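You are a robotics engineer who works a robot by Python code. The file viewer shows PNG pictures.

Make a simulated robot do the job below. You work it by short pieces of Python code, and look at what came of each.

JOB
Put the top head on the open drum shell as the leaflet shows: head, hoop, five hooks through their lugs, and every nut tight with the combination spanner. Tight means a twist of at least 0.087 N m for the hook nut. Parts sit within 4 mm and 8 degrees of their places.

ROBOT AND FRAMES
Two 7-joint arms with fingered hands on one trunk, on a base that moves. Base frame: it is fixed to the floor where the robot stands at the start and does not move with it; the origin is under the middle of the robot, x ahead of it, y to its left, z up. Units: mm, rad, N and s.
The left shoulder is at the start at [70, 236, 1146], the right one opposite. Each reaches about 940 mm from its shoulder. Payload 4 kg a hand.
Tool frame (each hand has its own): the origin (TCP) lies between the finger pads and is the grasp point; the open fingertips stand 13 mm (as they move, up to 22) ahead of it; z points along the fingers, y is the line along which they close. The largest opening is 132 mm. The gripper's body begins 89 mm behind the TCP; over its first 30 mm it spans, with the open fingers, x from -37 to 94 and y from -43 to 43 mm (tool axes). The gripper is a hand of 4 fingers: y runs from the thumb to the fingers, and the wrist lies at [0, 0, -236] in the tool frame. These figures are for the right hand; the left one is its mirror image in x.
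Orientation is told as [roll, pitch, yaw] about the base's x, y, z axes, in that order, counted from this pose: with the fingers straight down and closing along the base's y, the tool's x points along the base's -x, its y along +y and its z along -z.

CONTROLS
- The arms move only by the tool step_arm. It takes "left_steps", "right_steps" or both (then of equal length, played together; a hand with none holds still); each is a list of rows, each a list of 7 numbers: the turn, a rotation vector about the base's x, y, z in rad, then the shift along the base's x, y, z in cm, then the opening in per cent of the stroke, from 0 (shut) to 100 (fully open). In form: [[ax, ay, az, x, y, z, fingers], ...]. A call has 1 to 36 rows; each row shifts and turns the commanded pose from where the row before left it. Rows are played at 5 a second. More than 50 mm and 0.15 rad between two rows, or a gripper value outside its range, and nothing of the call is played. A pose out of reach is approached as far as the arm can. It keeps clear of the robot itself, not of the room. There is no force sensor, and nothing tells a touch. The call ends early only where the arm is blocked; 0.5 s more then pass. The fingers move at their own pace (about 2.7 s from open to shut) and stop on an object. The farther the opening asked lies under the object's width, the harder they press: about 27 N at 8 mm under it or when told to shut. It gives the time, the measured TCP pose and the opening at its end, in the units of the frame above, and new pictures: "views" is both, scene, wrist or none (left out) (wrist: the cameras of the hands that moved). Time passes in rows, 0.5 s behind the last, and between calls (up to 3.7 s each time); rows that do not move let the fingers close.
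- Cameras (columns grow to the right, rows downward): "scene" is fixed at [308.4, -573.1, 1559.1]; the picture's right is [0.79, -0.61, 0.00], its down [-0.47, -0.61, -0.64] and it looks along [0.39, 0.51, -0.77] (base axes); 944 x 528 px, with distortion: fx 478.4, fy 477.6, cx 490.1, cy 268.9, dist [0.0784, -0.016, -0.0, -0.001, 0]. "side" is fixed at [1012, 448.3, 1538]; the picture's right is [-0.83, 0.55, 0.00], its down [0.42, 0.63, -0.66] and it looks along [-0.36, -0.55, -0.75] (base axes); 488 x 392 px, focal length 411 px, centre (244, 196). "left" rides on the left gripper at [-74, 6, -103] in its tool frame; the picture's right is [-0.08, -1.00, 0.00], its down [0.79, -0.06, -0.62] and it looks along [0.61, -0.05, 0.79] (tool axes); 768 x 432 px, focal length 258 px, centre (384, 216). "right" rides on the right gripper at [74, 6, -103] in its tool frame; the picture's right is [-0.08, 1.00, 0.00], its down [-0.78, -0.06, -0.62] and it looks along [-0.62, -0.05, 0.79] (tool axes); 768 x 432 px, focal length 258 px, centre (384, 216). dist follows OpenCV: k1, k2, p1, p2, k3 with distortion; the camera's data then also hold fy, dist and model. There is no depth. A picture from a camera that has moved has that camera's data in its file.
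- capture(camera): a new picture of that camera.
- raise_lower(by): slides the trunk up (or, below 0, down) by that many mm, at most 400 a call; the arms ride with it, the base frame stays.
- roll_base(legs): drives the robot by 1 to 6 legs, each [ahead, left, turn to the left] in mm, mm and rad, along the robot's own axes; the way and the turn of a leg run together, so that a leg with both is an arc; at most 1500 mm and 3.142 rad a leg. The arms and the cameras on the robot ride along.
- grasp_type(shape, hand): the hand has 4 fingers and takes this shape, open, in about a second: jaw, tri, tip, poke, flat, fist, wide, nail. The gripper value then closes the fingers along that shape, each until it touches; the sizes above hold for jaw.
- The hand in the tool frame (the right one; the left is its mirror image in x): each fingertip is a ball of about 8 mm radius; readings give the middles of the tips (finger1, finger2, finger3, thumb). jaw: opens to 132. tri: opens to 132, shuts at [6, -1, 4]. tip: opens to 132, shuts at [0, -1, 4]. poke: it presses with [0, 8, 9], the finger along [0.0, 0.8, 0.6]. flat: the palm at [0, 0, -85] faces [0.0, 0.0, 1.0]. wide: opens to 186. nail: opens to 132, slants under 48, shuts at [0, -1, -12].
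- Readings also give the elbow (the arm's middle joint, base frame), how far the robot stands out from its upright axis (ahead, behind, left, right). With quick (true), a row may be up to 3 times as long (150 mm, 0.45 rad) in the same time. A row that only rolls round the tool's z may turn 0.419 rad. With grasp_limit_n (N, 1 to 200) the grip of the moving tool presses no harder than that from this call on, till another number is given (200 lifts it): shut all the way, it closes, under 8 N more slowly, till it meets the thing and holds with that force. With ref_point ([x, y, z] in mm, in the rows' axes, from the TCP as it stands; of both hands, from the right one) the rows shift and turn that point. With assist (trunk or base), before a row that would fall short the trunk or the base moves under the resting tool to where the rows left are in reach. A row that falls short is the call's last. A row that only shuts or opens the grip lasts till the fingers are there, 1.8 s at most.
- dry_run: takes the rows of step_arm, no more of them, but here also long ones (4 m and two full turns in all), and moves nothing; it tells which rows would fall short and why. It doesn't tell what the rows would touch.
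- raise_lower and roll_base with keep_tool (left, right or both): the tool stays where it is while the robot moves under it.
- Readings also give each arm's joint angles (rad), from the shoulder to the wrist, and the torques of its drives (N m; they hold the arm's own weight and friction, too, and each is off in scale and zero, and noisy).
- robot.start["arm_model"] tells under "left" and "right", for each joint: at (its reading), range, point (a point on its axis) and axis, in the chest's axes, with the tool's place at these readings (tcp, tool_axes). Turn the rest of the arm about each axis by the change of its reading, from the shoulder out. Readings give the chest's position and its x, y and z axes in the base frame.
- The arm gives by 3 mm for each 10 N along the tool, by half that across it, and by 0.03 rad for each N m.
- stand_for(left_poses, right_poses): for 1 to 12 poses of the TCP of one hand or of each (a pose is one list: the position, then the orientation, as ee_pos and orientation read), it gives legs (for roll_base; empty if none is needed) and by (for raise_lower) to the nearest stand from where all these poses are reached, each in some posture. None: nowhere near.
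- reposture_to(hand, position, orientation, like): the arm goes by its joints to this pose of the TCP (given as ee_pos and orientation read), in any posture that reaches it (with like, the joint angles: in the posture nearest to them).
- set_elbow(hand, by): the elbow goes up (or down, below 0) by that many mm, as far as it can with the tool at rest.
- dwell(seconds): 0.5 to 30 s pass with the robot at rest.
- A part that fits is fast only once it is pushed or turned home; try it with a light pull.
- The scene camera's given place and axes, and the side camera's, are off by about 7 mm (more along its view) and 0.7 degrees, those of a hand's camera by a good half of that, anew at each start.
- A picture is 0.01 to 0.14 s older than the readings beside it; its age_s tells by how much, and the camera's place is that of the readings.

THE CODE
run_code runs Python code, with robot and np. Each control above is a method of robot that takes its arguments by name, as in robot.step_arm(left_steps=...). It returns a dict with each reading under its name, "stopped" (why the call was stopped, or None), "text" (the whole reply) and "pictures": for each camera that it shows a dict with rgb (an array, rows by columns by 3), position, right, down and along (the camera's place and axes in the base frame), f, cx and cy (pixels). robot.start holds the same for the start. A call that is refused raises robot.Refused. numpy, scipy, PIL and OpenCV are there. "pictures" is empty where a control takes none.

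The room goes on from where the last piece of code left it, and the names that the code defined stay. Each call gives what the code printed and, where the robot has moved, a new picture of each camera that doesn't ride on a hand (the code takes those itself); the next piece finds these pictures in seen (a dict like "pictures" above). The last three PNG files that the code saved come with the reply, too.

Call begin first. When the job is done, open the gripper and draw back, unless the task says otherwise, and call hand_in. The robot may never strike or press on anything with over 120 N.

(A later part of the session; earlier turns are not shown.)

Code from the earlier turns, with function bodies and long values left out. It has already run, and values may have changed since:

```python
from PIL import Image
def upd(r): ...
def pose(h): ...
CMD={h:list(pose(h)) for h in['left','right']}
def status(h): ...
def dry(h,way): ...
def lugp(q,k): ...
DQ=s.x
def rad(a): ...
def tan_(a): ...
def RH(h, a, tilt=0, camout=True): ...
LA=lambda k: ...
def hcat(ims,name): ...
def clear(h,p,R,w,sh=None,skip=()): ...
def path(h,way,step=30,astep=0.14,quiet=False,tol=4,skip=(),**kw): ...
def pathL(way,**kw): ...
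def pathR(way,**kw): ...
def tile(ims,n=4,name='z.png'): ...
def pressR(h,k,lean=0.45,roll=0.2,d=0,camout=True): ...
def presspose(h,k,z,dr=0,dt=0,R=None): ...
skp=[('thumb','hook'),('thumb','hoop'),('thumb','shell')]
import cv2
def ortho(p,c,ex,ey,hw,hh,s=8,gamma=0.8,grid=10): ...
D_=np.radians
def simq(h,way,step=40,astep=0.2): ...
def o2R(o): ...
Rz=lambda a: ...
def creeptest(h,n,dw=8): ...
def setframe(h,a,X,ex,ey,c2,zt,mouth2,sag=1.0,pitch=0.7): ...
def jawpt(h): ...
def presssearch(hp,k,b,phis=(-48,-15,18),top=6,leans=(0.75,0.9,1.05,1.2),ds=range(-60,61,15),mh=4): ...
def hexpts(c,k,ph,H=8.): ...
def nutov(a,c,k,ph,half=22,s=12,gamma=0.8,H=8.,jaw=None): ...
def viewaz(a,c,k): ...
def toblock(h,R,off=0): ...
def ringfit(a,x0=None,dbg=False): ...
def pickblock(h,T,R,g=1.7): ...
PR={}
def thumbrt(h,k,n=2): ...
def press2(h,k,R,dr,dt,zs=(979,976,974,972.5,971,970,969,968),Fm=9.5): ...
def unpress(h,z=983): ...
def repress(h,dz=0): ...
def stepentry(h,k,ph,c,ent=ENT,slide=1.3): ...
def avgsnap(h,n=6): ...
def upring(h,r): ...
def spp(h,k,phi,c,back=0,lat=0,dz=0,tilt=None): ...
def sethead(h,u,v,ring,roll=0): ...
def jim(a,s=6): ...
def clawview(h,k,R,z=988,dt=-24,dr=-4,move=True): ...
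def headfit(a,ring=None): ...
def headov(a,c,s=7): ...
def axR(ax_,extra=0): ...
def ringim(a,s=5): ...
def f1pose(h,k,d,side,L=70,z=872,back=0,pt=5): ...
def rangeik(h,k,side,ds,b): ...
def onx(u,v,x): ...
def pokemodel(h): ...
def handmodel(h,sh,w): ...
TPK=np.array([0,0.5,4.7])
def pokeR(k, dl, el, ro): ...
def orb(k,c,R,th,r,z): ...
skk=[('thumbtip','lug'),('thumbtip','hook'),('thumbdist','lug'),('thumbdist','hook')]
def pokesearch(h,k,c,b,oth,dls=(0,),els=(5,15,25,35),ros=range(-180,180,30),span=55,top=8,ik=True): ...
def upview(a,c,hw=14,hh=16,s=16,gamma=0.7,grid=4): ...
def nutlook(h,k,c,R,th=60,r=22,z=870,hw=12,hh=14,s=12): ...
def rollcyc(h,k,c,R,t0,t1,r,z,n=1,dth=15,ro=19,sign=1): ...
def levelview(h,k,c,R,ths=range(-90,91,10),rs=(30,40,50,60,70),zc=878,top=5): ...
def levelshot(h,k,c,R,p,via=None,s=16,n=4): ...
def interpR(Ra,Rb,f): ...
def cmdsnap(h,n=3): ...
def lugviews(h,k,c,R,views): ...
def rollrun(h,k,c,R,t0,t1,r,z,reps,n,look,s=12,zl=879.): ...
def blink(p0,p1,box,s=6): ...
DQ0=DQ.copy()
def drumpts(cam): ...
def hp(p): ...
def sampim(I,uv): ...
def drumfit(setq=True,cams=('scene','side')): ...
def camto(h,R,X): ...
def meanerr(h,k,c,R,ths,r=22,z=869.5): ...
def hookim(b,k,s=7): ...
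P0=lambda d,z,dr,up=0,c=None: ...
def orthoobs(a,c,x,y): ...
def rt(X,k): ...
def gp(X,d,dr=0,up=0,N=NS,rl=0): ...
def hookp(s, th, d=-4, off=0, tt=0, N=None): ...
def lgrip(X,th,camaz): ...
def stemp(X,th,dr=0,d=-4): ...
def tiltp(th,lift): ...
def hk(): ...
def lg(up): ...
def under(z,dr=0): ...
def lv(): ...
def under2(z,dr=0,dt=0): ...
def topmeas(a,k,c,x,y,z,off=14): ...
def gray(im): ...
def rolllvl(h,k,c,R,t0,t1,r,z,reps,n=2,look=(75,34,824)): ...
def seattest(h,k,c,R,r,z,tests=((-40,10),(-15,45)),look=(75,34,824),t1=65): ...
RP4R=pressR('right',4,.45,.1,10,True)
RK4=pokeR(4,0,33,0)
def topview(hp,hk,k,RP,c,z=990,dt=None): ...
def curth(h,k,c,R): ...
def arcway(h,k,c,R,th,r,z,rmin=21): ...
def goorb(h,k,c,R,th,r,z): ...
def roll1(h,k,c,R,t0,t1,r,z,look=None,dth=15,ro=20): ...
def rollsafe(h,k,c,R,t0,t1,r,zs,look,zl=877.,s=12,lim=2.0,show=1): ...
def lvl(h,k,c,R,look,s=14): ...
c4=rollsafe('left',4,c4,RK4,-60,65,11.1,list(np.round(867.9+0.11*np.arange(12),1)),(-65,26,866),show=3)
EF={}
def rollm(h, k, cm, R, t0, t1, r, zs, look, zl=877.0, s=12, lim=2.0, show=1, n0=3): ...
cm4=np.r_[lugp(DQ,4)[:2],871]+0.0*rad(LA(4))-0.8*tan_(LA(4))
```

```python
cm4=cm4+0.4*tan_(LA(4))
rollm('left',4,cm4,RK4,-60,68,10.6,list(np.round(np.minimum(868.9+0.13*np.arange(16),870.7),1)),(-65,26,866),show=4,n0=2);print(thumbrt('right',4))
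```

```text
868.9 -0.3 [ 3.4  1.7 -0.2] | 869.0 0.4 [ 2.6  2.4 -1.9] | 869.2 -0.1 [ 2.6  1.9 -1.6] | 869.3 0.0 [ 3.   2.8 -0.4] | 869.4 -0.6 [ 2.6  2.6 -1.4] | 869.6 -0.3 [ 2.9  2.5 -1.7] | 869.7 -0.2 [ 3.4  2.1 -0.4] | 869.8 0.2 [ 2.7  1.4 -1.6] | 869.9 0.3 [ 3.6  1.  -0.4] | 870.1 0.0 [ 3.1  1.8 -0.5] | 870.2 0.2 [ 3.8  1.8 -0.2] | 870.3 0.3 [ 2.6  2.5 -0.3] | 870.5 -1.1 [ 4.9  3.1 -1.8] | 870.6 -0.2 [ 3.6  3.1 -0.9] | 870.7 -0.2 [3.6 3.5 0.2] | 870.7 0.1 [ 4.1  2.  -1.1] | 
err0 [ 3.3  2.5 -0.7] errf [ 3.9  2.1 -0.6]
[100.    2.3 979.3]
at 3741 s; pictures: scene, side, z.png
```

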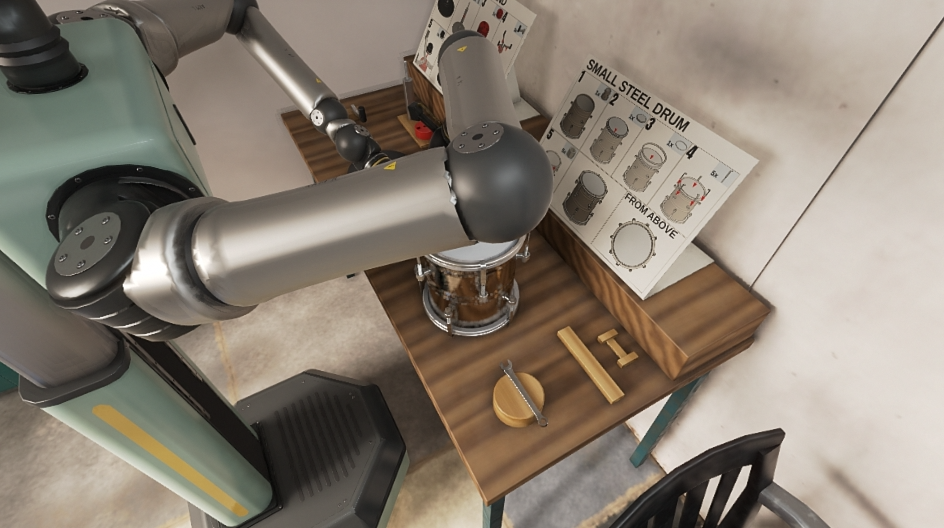

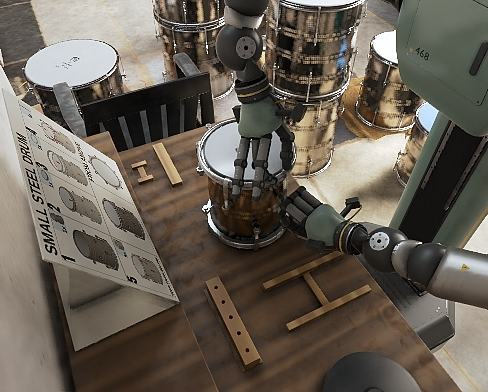

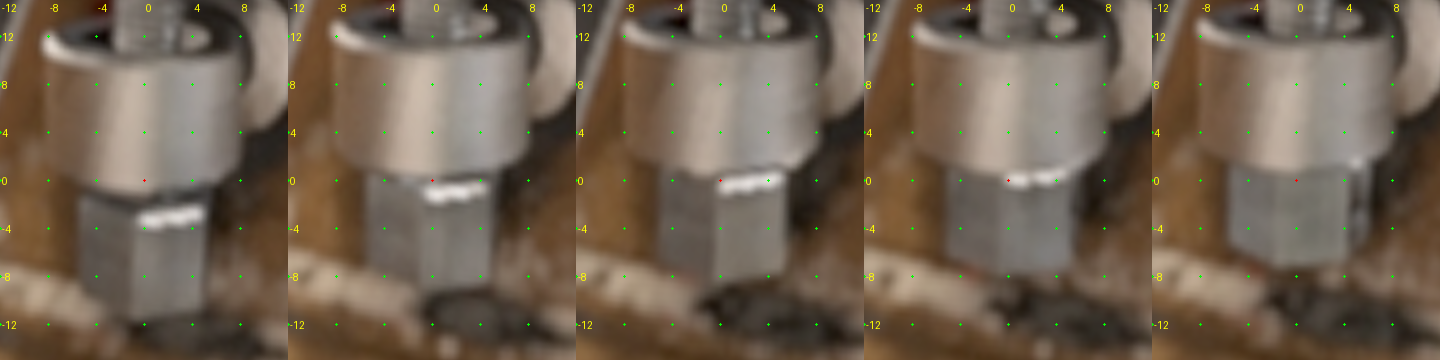

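```python
def seatrun(h,k,cm,R,r,z,tests,look):
    c=np.r_[(cm-EF[h])[:2],871];ims=[lvl(h,k,c,R,look)]
    for t0_,t1_ in tests:
        goorb(h,k,c,R,look[0],26,866);roll1(h,k,c,R,t0_,t1_,r,z-EF[h][2]);goorb(h,k,c,R,look[0],26,866);ims.append(lvl(h,k,c,R,look))
    tile(ims,5)
seatrun('left',4,cm4,RK4,10.6,870.7,[(-60,68),(-60,68),(-40,10),(-15,45)],(-70,34,827))
```

```text
at 3766 s; pictures: scene, side, z.png
```

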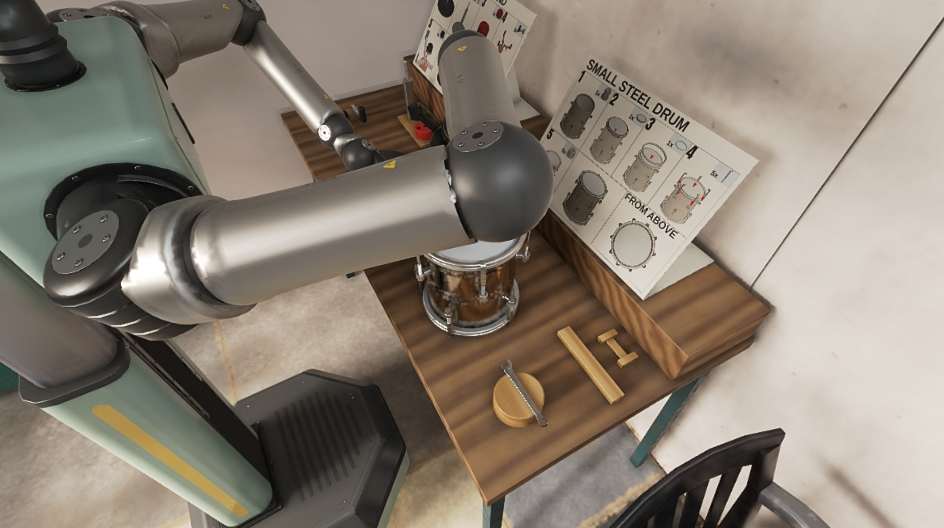

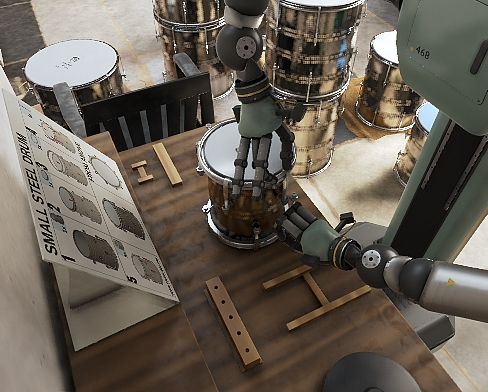

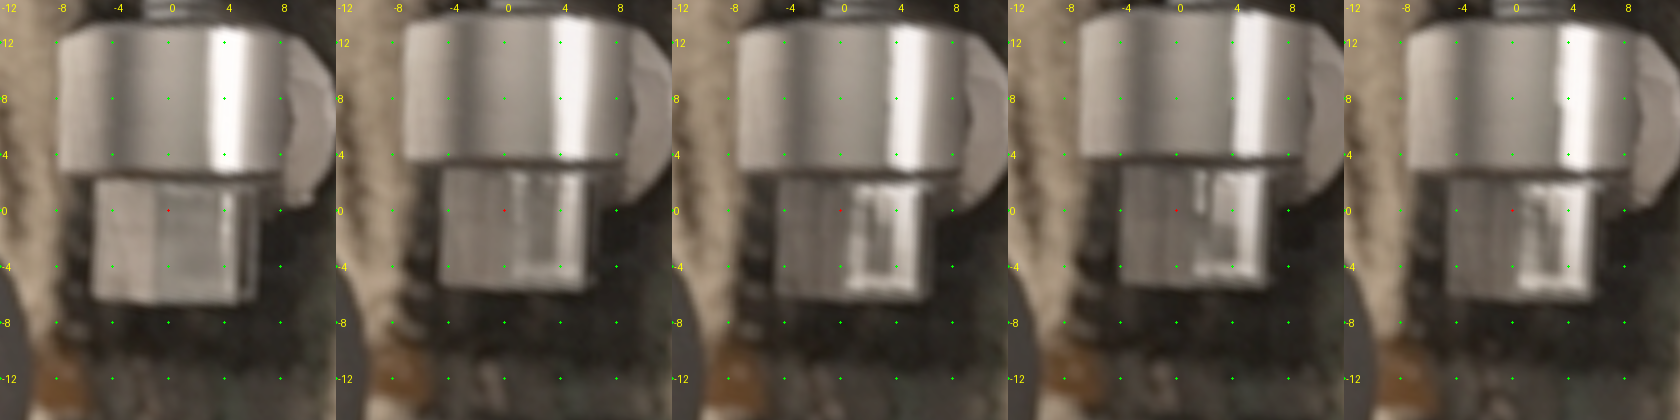

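```python
unpress('right');a,im=clawview('right',4,RP4R,z=990,dt=24);im.save('x.png');x=drumfit(False,cams=('side',))
RK3=pokeR(3,20,33,10);c3=np.r_[lugp(DQ,3)[:2],871.];RP3R=pressR('right',3,.45,.1,-10,True)
Xh=np.array([640,-90,1060.])
wayR=[presspose('right',4,1050,dr=-30,dt=24,R=RP4R),(Xh,RH('right',D_(170),0)),(Xh,RH('right',D_(250),0)),(Xh,RH('right',D_(330),0)),presspose('right',3,1040,dr=-20,dt=24,R=RP3R),presspose('right',3,992,dr=-4,dt=24,R=RP3R)]
wayL=[orb(4,c4,RK4,-50,70,870),(np.array([745,75,880.]),interpR(RK4,RK3,0.6)),orb(3,c3,RK3,30,50,874),orb(3,c3,RK3,0,32,872)]
print(simq('left',wayL),simq('right',wayR),dry('left',wayL)[:30],dry('right',wayR)[:30])
pathR(wayR,step=30,astep=0.149,quiet=True,skip=skp);pathL(wayL,step=25,astep=0.13,quiet=True,skip=skk)
a=topview('right','left',3,RP3R,c3);Image.fromarray(a['rgb']).save('r.png')
```

```text
drum shift [ 4.8 -7.9] deg 6.68 cost 2.716 [array([ 4.8, -7.9, 11.7])]
((0.41, 4, 1), (62, 'shelf', 24), array([ 1.45,  0.34, -2.05,  0.95, -0.17,  1.21,  0.84])) ((0.36, 3, 8), (92, 'shell', 24), array([ 2.26,  0.38, -2.13,  2.03, -0.94,  0.  , -2.  ])) every row is in reach
left fin every row is in reach
right fi
hand-hand (108.1, 'curl', 'fintip')
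hand-hand (56.2, 'curl', 'thumbtip')
press err [-1.1  1.7  1.5] poke err [ 3.3  2.1 -2.3] cam [   1.4    4.2 1119.7]
at 3782 s; pictures: scene, side, x.png, y.png, r.png
```

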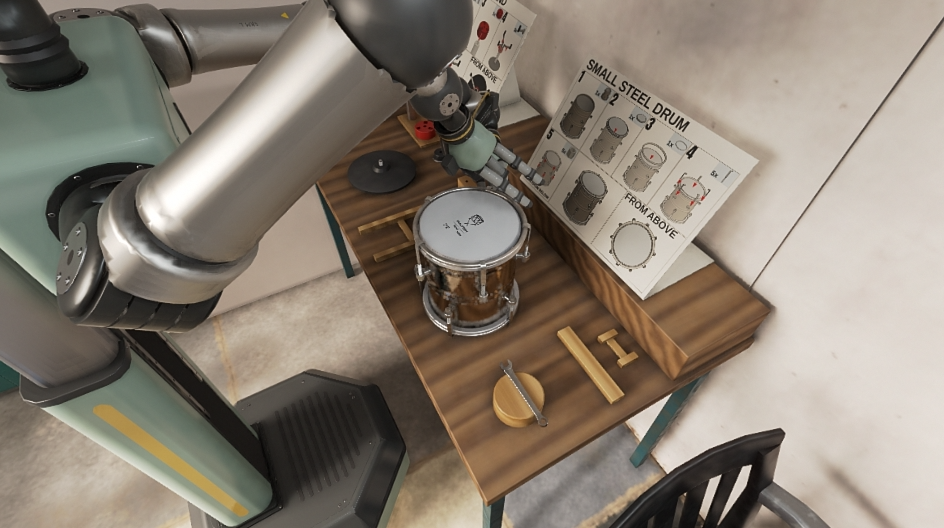

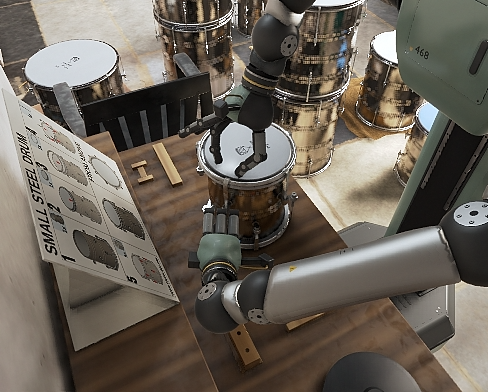

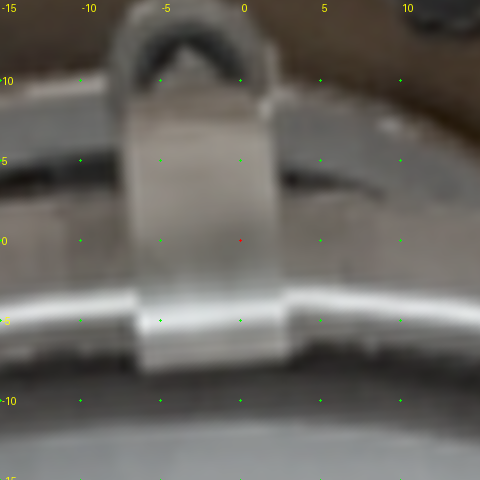

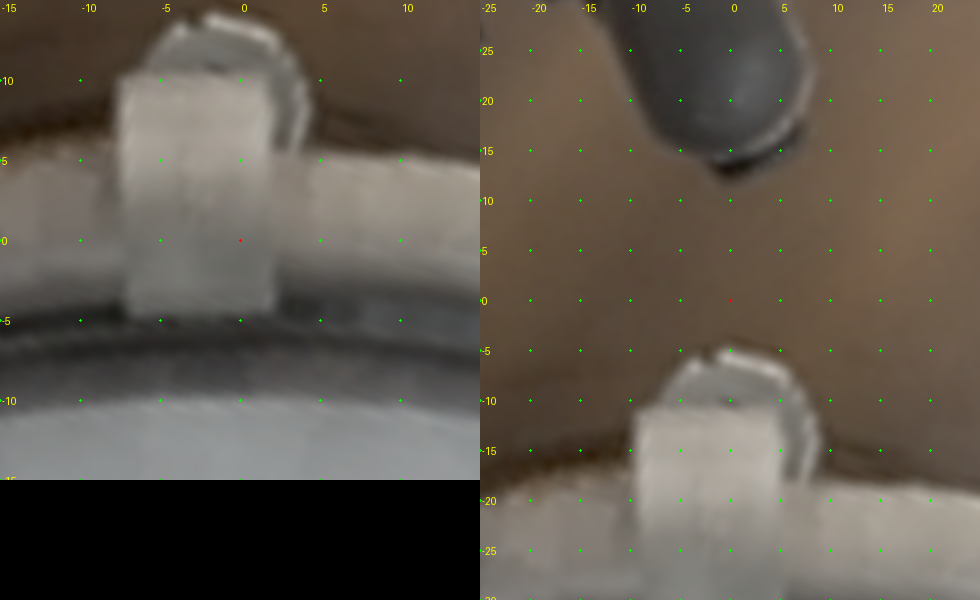

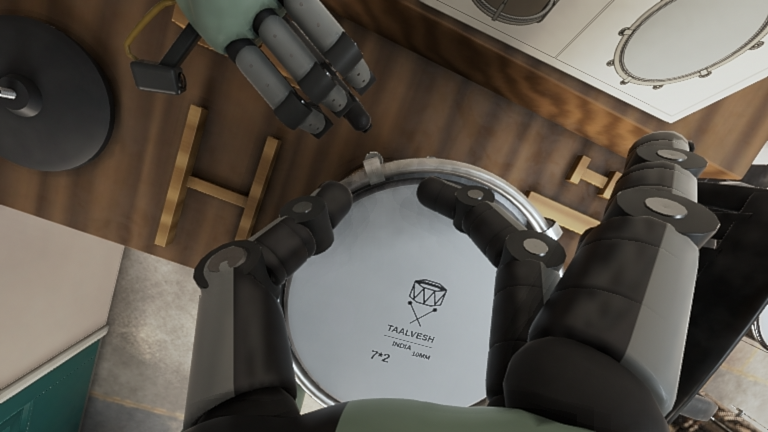

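```python
Lm=topmeas(a,3,c3,0.5,-13.2,888);Bm=topmeas(a,3,c3,-0.8,22.3,872);Bc=CMD['left'][0]+RK3@TPK;eb=np.array([3.6,2.1,0])
cm3=np.r_[(Lm-Bm+Bc+eb)[:2],871];print(rt(Lm,3),rt(Bm,3),rt(cm3,3))
im0=clawview('right',3,RP3R,move=False)[1]
z_=press2('right',3,RP3R,2.5,0.8,zs=(980,977.5,975.5),Fm=4.5)
path('right',[presspose('right',3,z_,dr=2.2,dt=-3.6,R=RP3R)],step=1.5,skip=skp,quiet=True,tol=0);print(thumbrt('right',3))
path('right',[presspose('right',3,985,dr=2.2,dt=-3.2,R=RP3R)],step=4,skip=skp,quiet=True,tol=0)
a,im=clawview('right',3,RP3R,z=990,dt=24);print(rt(a['position'],3));hcat([im0,im],'z.png')
```

```text
[  0.8  -0.3 888. ] [ 37.5   0.7 872. ] [ -0.5  -1.1 871. ]
hover [100.3   2.  983.5]
980 [-0.6 -0.9  0.4] [100.8   2.3 980.9]
977.5 [-0.1  0.   0.6] [100.1   1.6 979.6]
975.5 [-0.4 -1.   3.9] [100.    1.8 979.2]
[101.3  -1.  979.8]
[   1.2    2.7 1120.1]
at 3790 s; pictures: scene, side, z.png
```

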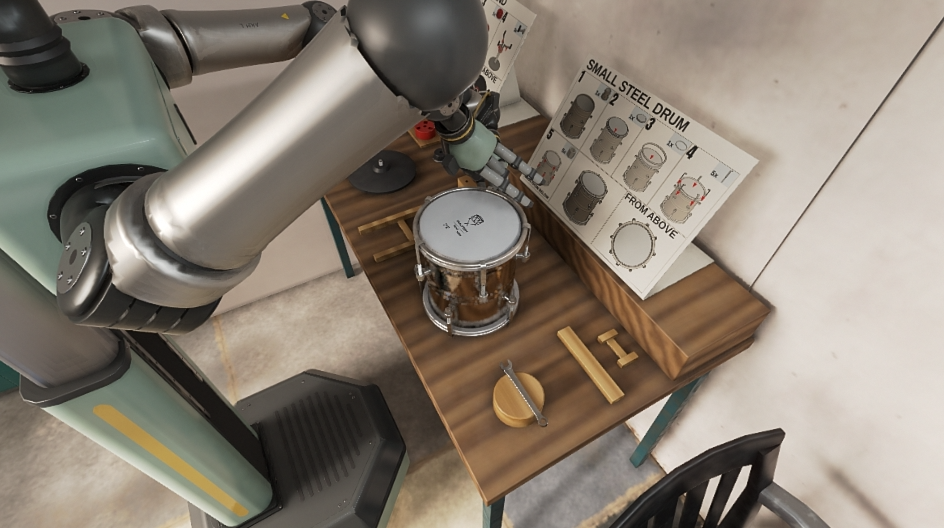

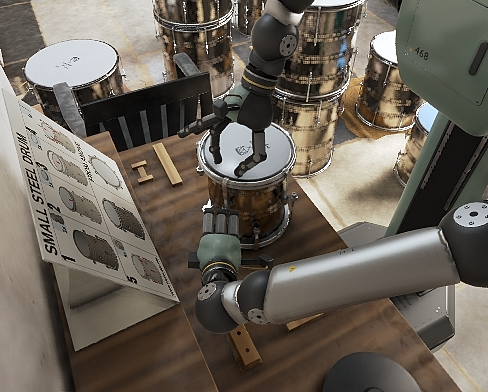

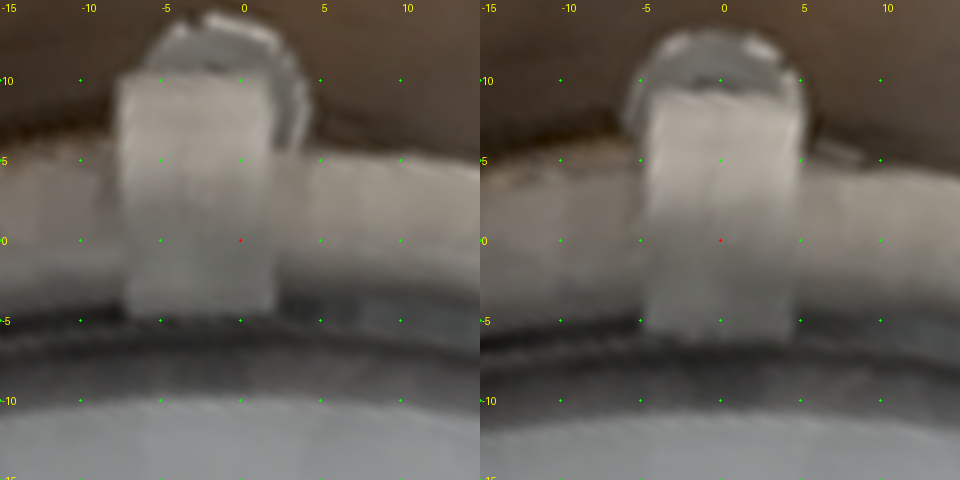

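```python
z_=press2('right',3,RP3R,2.6,-1.2,zs=(979,976,974,972.5,971),Fm=10)
c3=np.r_[(cm3-eb)[:2],871];ims=[]
print([clear('left',*orb(3,c3,RK3,t,10.5,869),0,skip=skk) for t in(-45,-20,20,60,80,88)],[clear('left',*orb(3,c3,RK3,t,20,869),0,skip=skk) for t in(-45,85,90)])
for v_ in[(-45,26,866),(-50,34,836)]:
    goorb('left',3,c3,RK3,*v_);upd(robot.dwell(seconds=0.5));b=cmdsnap('left',3);v=b['position']-np.r_[c3[:2],879];print(np.round(b['meas']['tp']-b['tp'],1),'el',round(np.degrees(np.arctan2(v[2],np.hypot(*v[:2]))),1),'az',round(viewaz(b,c3,3)));ims.append(upview(b['meas'],np.r_[cm3[:2],879],14,15,16))
hcat(ims,'z.png')
```

```text
hover [101.8  -1.3 983.6]
979 [-1.7 -0.9  0.9] [101.8   0.4 981.1]
976 [-1.1 -0.8  2.9] [101.3   0.8 979.9]
974 [-1.1  0.1  7.5] [101.5   2.2 977.8]
972.5 [-0.7 -0.4  9.1] [101.6   1.6 978. ]
971 [-2.  -0.6 13.5] [101.4   1.6 978.4]
[(3.0, 'curl', 'hook3'), (6.5, 'curl', 'hook3'), (10.3, 'curl', 'hook3'), (8.8, 'thumbtip', 'shell'), (5.5, 'thumbtip', 'shell'), (4.1, 'thumbtip', 'shell')] [(8.6, 'curl', 'hook3'), (6.7, 'thumbtip', 'shell'), (5.0, 'thumbtip', 'shell')]
[ 2.3  1.8 -2.1] el 13.4 az 52
[ 1.9  1.8 -0.6] el -1.4 az 48
at 3798 s; pictures: scene, side, z.png
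```

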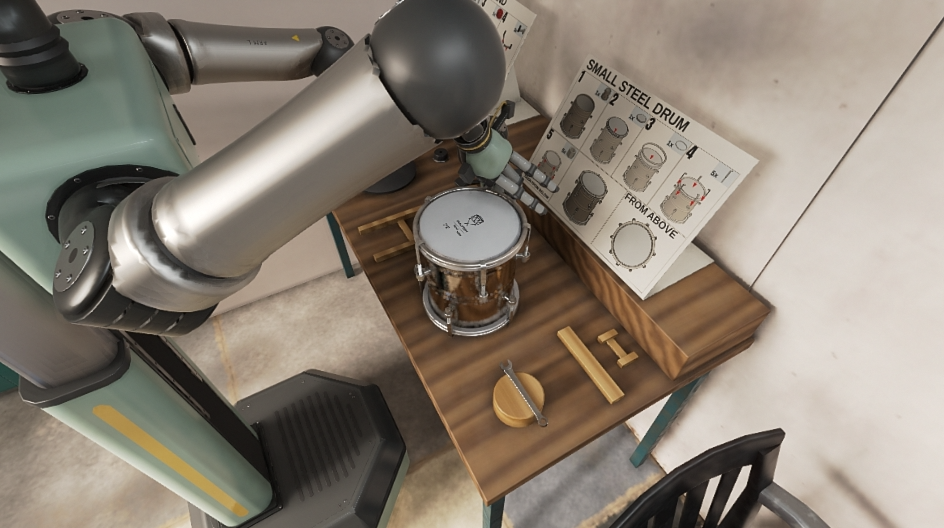

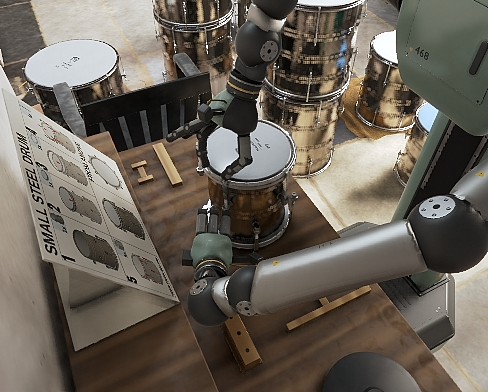

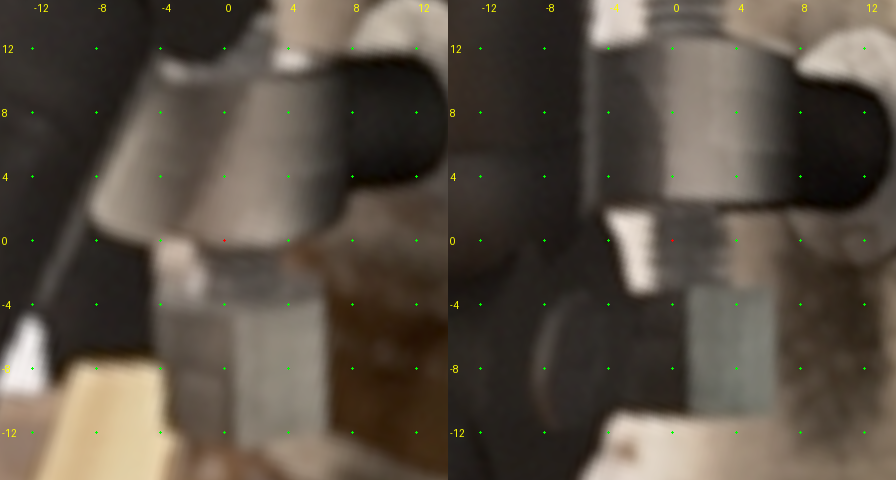

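```python
path('right',[presspose('right',3,971.8,dr=2.6,dt=-2.4,R=RP3R)],step=2,skip=skp,quiet=True,tol=0);PR['right'].update(dt=-2.4,z=971.8)
EF['left']=np.array([2.1,1.8,-1.3])
rollm('left',3,cm3,RK3,-35,80,11.0,[867.6,867.7,867.8,867.9],(-52,31,866));print(thumbrt('right',3))
```

```text
867.6 0.9 [ 4.1  2.7 -0.9] | 867.7 0.7 [ 4.4  3.8 -4. ] | 867.8 0.9 [ 3.3  2.6 -2.4] | 867.9 0.2 [ 3.7  2.3 -1.8] | 
err0 [ 4.1  1.8 -0.4] errf [ 3.8  2.6 -1.7]
[101.4   0.6 978.3]
at 3817 s; pictures: scene, side, z.png
```

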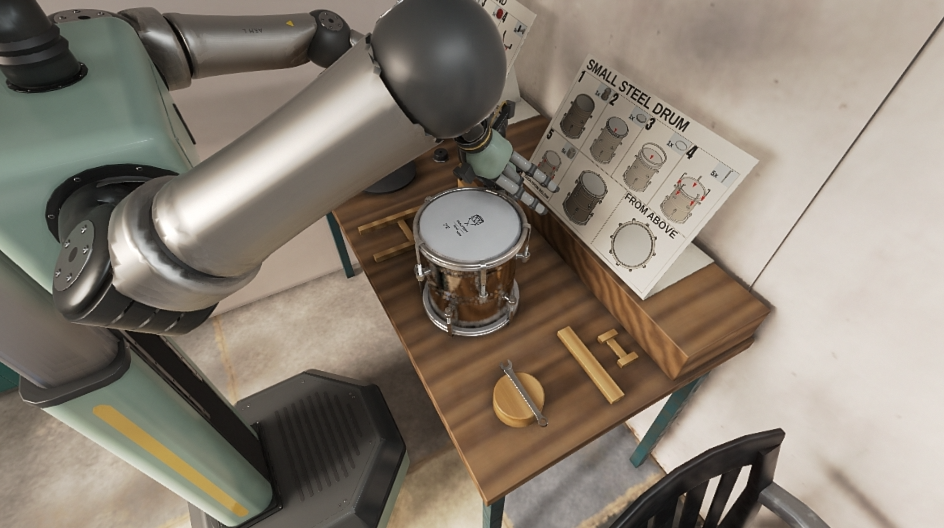

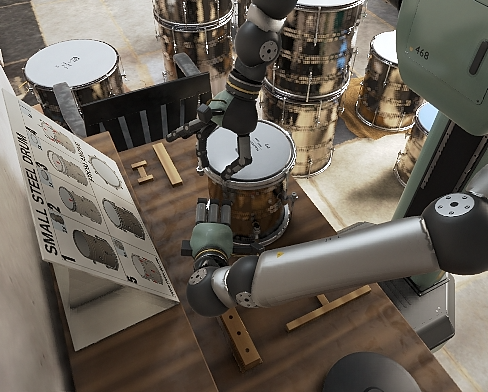

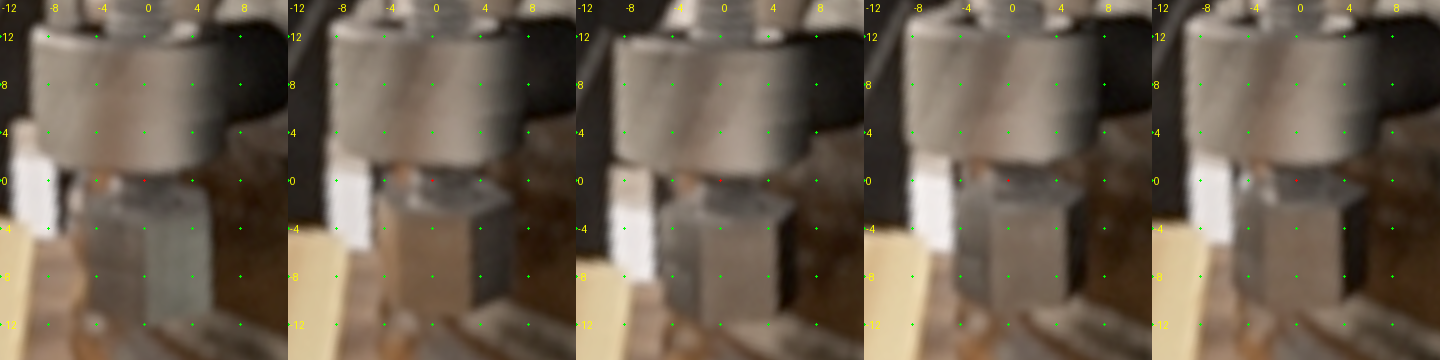

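```python
import inspect
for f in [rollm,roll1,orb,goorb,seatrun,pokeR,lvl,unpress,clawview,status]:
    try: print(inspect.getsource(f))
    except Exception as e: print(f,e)
status()
print(cm3,EF,PR)
```

```text
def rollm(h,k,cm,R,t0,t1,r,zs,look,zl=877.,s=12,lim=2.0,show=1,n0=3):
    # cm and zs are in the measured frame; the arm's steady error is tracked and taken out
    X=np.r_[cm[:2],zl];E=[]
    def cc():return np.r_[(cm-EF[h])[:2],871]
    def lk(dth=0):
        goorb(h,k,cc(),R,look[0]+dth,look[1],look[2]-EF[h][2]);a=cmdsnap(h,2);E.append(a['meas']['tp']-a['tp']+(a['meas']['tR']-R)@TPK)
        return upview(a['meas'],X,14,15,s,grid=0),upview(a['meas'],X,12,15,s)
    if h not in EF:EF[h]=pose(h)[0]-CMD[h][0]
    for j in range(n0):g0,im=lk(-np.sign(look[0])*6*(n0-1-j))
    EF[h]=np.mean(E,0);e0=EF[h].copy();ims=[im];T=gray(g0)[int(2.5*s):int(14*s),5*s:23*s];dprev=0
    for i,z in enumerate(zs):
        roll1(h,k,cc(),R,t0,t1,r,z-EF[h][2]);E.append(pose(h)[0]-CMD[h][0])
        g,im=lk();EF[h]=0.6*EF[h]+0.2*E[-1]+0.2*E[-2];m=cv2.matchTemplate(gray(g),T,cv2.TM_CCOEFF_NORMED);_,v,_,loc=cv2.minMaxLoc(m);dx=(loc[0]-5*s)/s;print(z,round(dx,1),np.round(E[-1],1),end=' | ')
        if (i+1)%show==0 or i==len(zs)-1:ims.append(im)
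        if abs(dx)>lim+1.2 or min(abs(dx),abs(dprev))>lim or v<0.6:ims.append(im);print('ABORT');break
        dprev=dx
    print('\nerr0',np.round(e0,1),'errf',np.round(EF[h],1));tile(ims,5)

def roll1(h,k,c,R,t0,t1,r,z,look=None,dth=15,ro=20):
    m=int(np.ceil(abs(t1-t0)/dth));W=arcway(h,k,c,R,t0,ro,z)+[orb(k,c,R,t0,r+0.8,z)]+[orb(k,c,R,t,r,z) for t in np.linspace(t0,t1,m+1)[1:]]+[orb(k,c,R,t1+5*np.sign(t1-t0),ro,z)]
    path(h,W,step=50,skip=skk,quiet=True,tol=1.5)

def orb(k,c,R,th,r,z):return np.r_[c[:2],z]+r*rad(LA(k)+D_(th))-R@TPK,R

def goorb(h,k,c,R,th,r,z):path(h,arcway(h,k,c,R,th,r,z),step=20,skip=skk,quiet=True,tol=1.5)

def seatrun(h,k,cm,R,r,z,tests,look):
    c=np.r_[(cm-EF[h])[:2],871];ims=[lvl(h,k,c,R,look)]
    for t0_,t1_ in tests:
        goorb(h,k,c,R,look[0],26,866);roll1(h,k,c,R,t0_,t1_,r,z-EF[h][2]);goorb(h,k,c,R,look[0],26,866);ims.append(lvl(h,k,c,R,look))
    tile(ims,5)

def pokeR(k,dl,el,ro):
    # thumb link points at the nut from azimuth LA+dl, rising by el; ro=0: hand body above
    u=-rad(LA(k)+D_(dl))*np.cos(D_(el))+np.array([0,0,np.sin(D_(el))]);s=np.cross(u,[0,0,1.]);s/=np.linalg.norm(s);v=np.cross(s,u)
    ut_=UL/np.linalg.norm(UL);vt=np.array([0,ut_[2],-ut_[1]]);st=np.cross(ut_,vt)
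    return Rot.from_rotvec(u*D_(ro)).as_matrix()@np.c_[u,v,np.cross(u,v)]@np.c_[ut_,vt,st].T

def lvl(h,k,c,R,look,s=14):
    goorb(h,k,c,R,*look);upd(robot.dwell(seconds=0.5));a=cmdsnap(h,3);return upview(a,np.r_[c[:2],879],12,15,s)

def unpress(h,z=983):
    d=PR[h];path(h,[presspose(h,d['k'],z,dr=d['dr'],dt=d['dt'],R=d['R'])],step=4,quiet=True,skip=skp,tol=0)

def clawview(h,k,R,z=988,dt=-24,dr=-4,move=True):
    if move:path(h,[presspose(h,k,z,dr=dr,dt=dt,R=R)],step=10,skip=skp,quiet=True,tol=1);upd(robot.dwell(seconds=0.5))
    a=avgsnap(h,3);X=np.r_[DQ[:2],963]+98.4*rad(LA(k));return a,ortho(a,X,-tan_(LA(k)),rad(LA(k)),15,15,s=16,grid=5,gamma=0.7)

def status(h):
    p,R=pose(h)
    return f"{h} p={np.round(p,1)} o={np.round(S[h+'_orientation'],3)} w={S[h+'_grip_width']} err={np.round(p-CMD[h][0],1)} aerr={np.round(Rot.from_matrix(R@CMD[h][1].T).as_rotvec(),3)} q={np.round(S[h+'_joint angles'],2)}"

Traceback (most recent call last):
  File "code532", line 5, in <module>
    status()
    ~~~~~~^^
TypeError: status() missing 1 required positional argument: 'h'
at 3817 s; pictures: none, as the robot has not moved
```

```python
print(status('left'));print(status('right'));print(cm3,EF,PR['right']['dr'],PR['right']['dt'])
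rollm('left',3,cm3,RK3,-35,80,10.8,[868.2+0.12*i for i in range(12)],(-52,31,866),show=2)
print(status('right'))
```

```text
left p=[783.3 -22.7 867.7] o=[1.165 0.146 2.568] w=0.0 err=[ 4.2  2.2 -1.1] aerr=[-0.003  0.002  0.003] q=[ 1.43  0.28 -2.05  0.91 -0.13  1.2   0.88]
right p=[754.2 -40.6 984. ] o=[ 0.093  0.454 -2.768] w=32.2 err=[-0.7  2.3  6.6] aerr=[ 0.007 -0.001  0.002] q=[ 2.25  0.4  -2.2   2.   -0.87 -0.01 -2.06]
[751.718 -15.194 871.   ] {'left': array([ 3.804,  2.625, -1.729])} 2.6 -2.4
868.2 0.1 [ 3.7  3.1 -3. ] | 868.32 0.7 [ 3.2  2.2 -0.4] | 868.44 -0.2 [ 3.6  2.4 -1.5] | 868.5600000000001 0.8 [ 2.9  2.3 -2.5] | 868.6800000000001 0.8 [ 4.7  1.5 -2.8] | 868.8000000000001 0.2 [ 4.1  3.1 -3.3] | 868.9200000000001 -0.2 [ 5.4  1.6 -0.1] | 869.0400000000001 -2.4 [ 4.9  1.7 -1.7] | ABORT

err0 [ 3.9  2.6 -1.8] errf [ 4.5  2.3 -1.7]
right p=[753.9 -41.2 983.9] o=[ 0.09   0.455 -2.769] w=32.1 err=[-1.   1.7  6.5] aerr=[ 0.01  -0.001  0.003] q=[ 2.24  0.4  -2.2   2.   -0.87 -0.02 -2.06]
at 3851 s; pictures: scene, side, z.png
```

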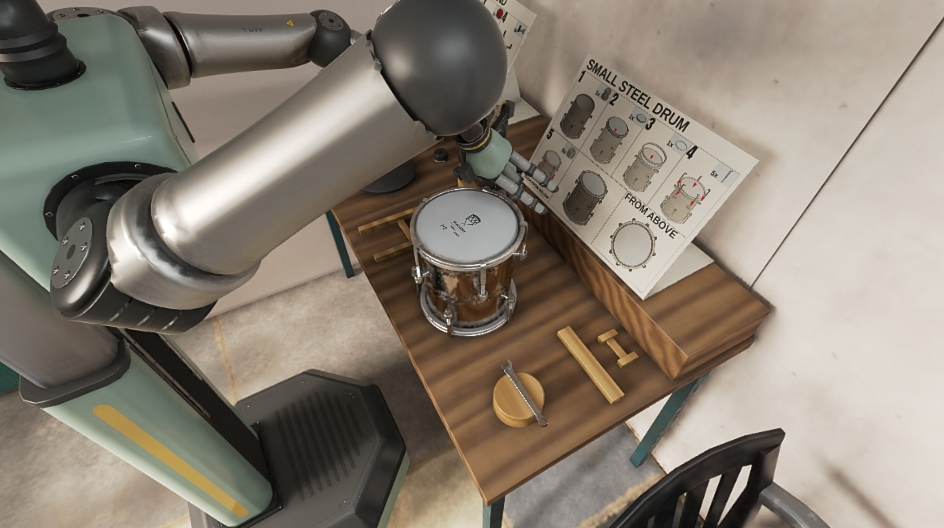

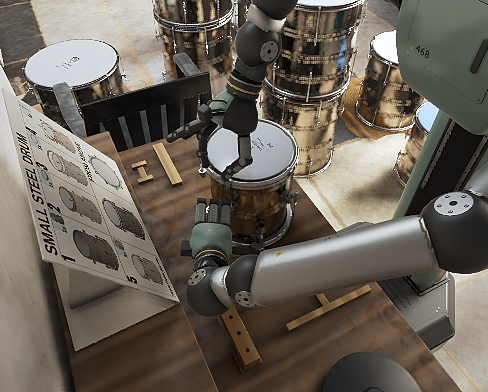

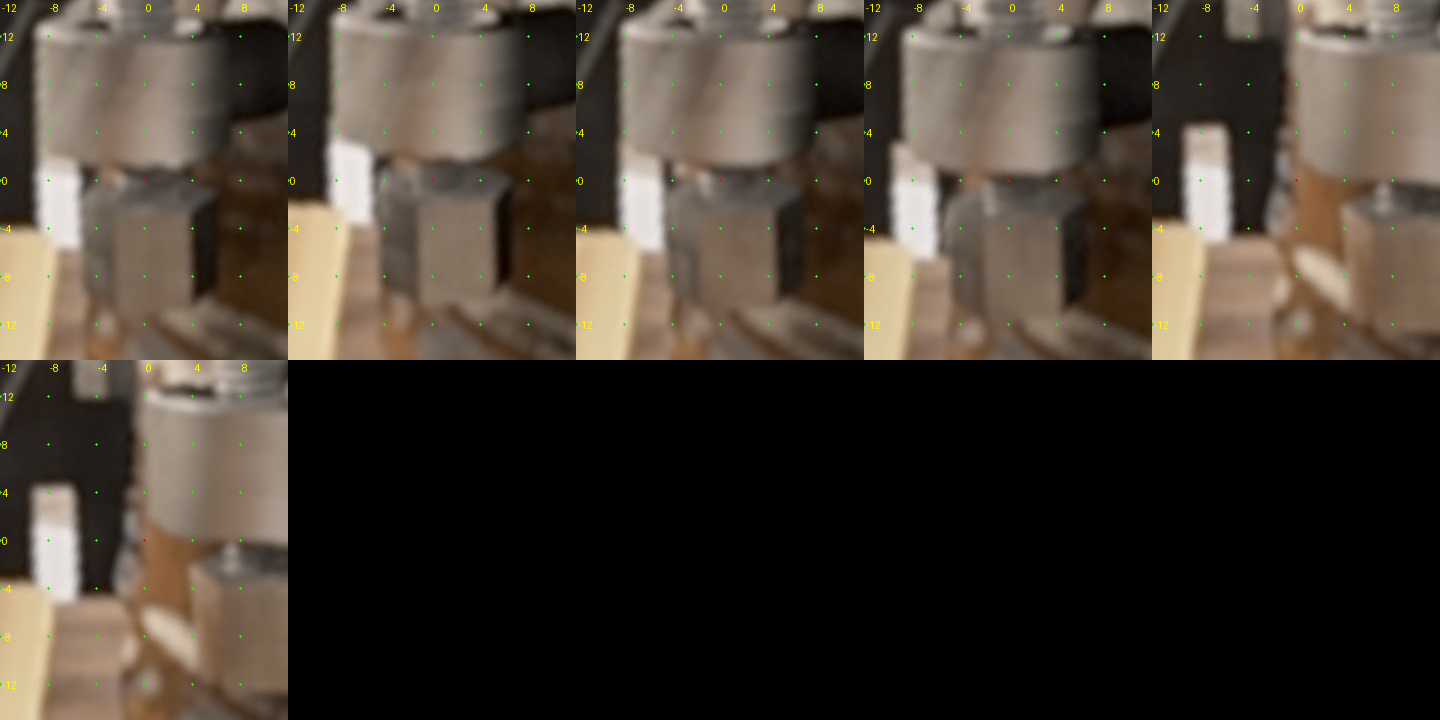

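```python
print(DQ,DQ0)
print(drumfit(False))
a=avgsnap('right',3);b=avgsnap('left',3)
X=np.r_[DQ[:2],963]+98.4*rad(LA(3))
tile([ortho(a,X,-tan_(LA(3)),rad(LA(3)),25,25,s=10,grid=5,gamma=0.7),upview(b,np.r_[cm3[:2],890],25,25,10)],2)
```

```text
[660.943 -69.402 890.1   106.2     3.062 960.441  87.77 ] [655.7   -62.6   890.1   106.2     2.946 960.441  87.77 ]
drum shift [ 1.9 -3.7] deg 9.27 cost 4.82 [array([ 2.3, -3.5, 16.4]), array([ 0.4, -4.3, 14.7])]
[ 1.912 -3.746 16.184]
at 3851 s; pictures: z.png
```

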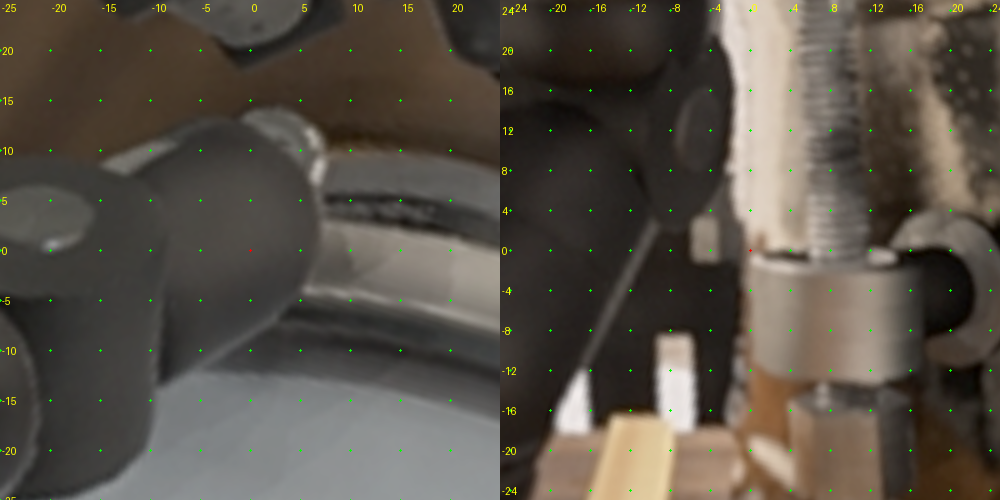

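```python
unpress('right')
drumfit(True)
a,im=clawview('right',3,RP3R,z=990,dt=24)
b=avgsnap('left',3)
print(DQ,np.degrees(LA(3)),lugp(DQ,3))
tile([im,upview(b,np.r_[lugp(DQ,3)[:2],915],30,60,6)],2)
```

```text
drum shift [ 2.  -3.8] deg 9.12 cost 4.799 [array([ 2.3, -3.4, 16.3]), array([ 0.2, -4.4, 14.2])]
[657.66  -66.4   890.1   106.2     3.105 960.441  87.77 ] 393.91282005206426 [745.794  -7.147 890.1  ]
at 3854 s; pictures: scene, side, z.png
```

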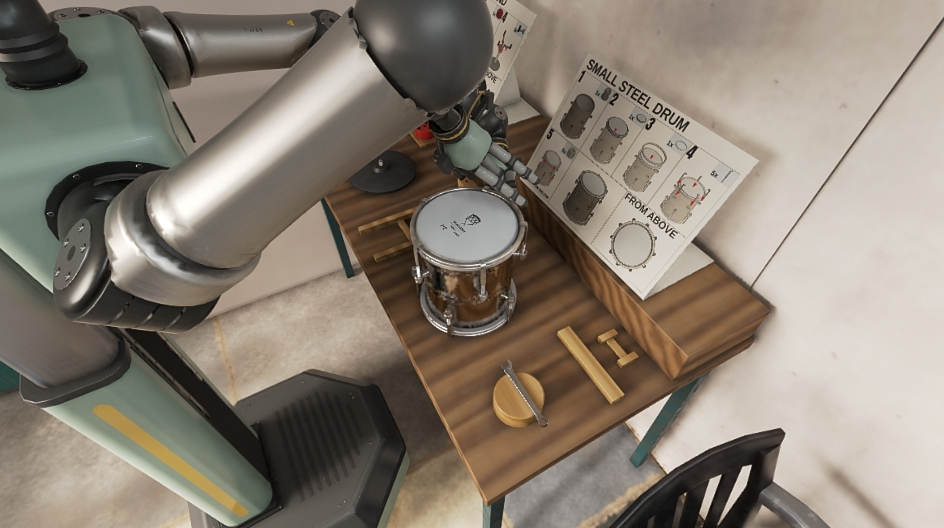

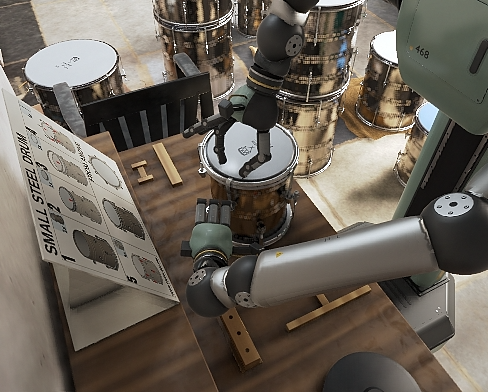

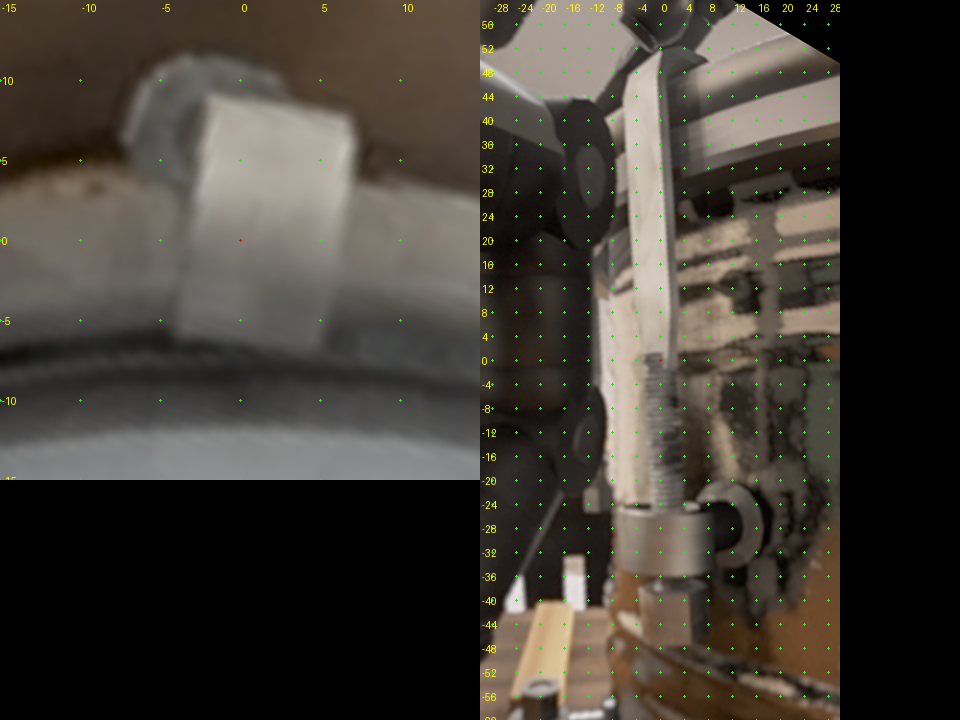

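```python
import linecache
c3=np.r_[lugp(DQ,3)[:2],871.];RK3=pokeR(3,20,33,10);RP3R=pressR('right',3,.45,.1,-10,True)
cE=np.r_[(c3-EF['left'])[:2],871]
goorb('left',3,cE,RK3,0,32,872)
a=topview('right','left',3,RP3R,c3)
```

```text
press err [-0.2  0.7  1.6] poke err [ 4.7  1.8 -2.5] cam [   1.9    2.8 1119.8]
at 3857 s; pictures: scene, side, y.png
```

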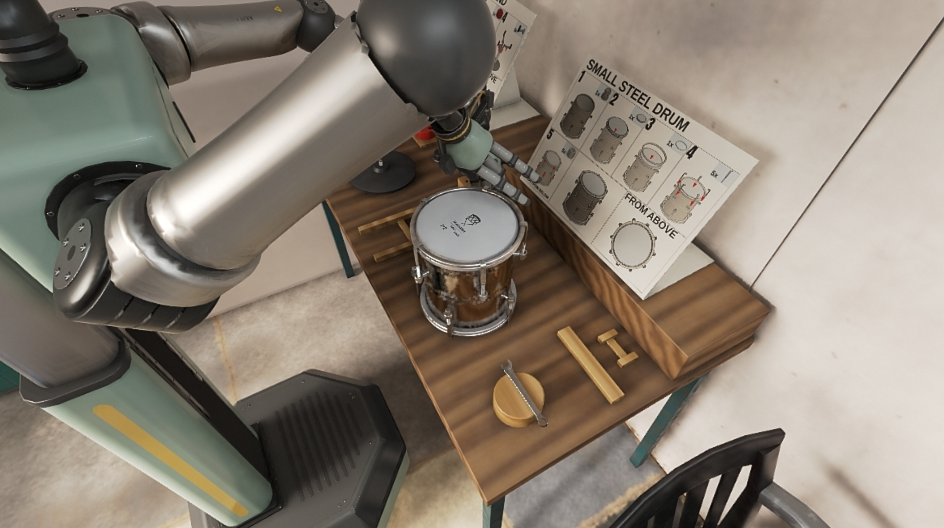

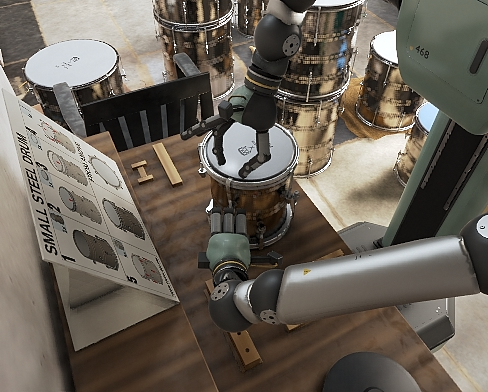

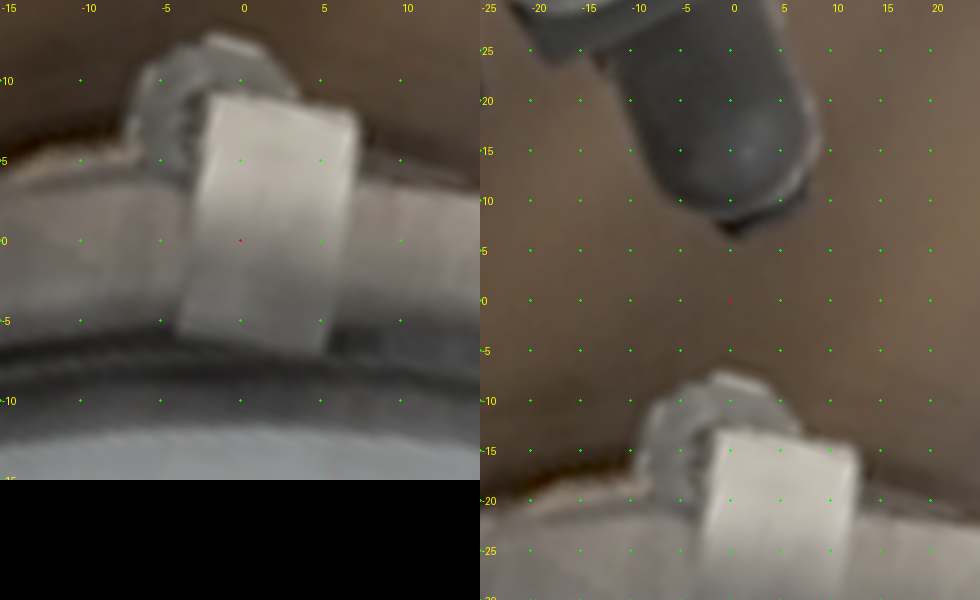

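```python
Lm=topmeas(a,3,c3,-1.2,-16.2,888);Bm=topmeas(a,3,c3,-0.3,17.0,872);Bc=CMD['left'][0]+RK3@TPK;eb=np.array([4.3,2.2,0])
cm3n=np.r_[(Lm-Bm+Bc+eb)[:2],871];print(rt(Lm,3),rt(Bm,3),rt(cm3n,3))
im0=clawview('right',3,RP3R,move=False)[1]
z_=press2('right',3,RP3R,2.5,-3.0,zs=(980,977.5,975.5),Fm=4.5)
RP3t=Rz(D_(7))@RP3R
path('right',[presspose('right',3,z_,dr=2.5,dt=1.8,R=RP3t)],step=1.5,skip=skp,quiet=True,tol=0);print(thumbrt('right',3))
path('right',[presspose('right',3,985,dr=2.5,dt=1.5,R=RP3t)],step=4,skip=skp,quiet=True,tol=0)
a,im=clawview('right',3,RP3R,z=990,dt=24);print(rt(a['position'],3));hcat([im0,im],'z.png')
```

```text
[ -2.1   1.3 888. ] [ 32.    0.2 872. ] [ -2.3   1.1 871. ]
hover [101.3  -2.1 983.6]
980 [ 0.3 -0.6  1.1] [100.8  -2.4 981. ]
977.5 [-0.7 -0.3  1.5] [101.9  -1.7 979.8]
975.5 [-0.4  0.3  4.1] [101.8  -1.1 979.2]
[101.4   3.2 978. ]
[   2.     3.5 1121.6]
at 3865 s; pictures: scene, side, z.png
```

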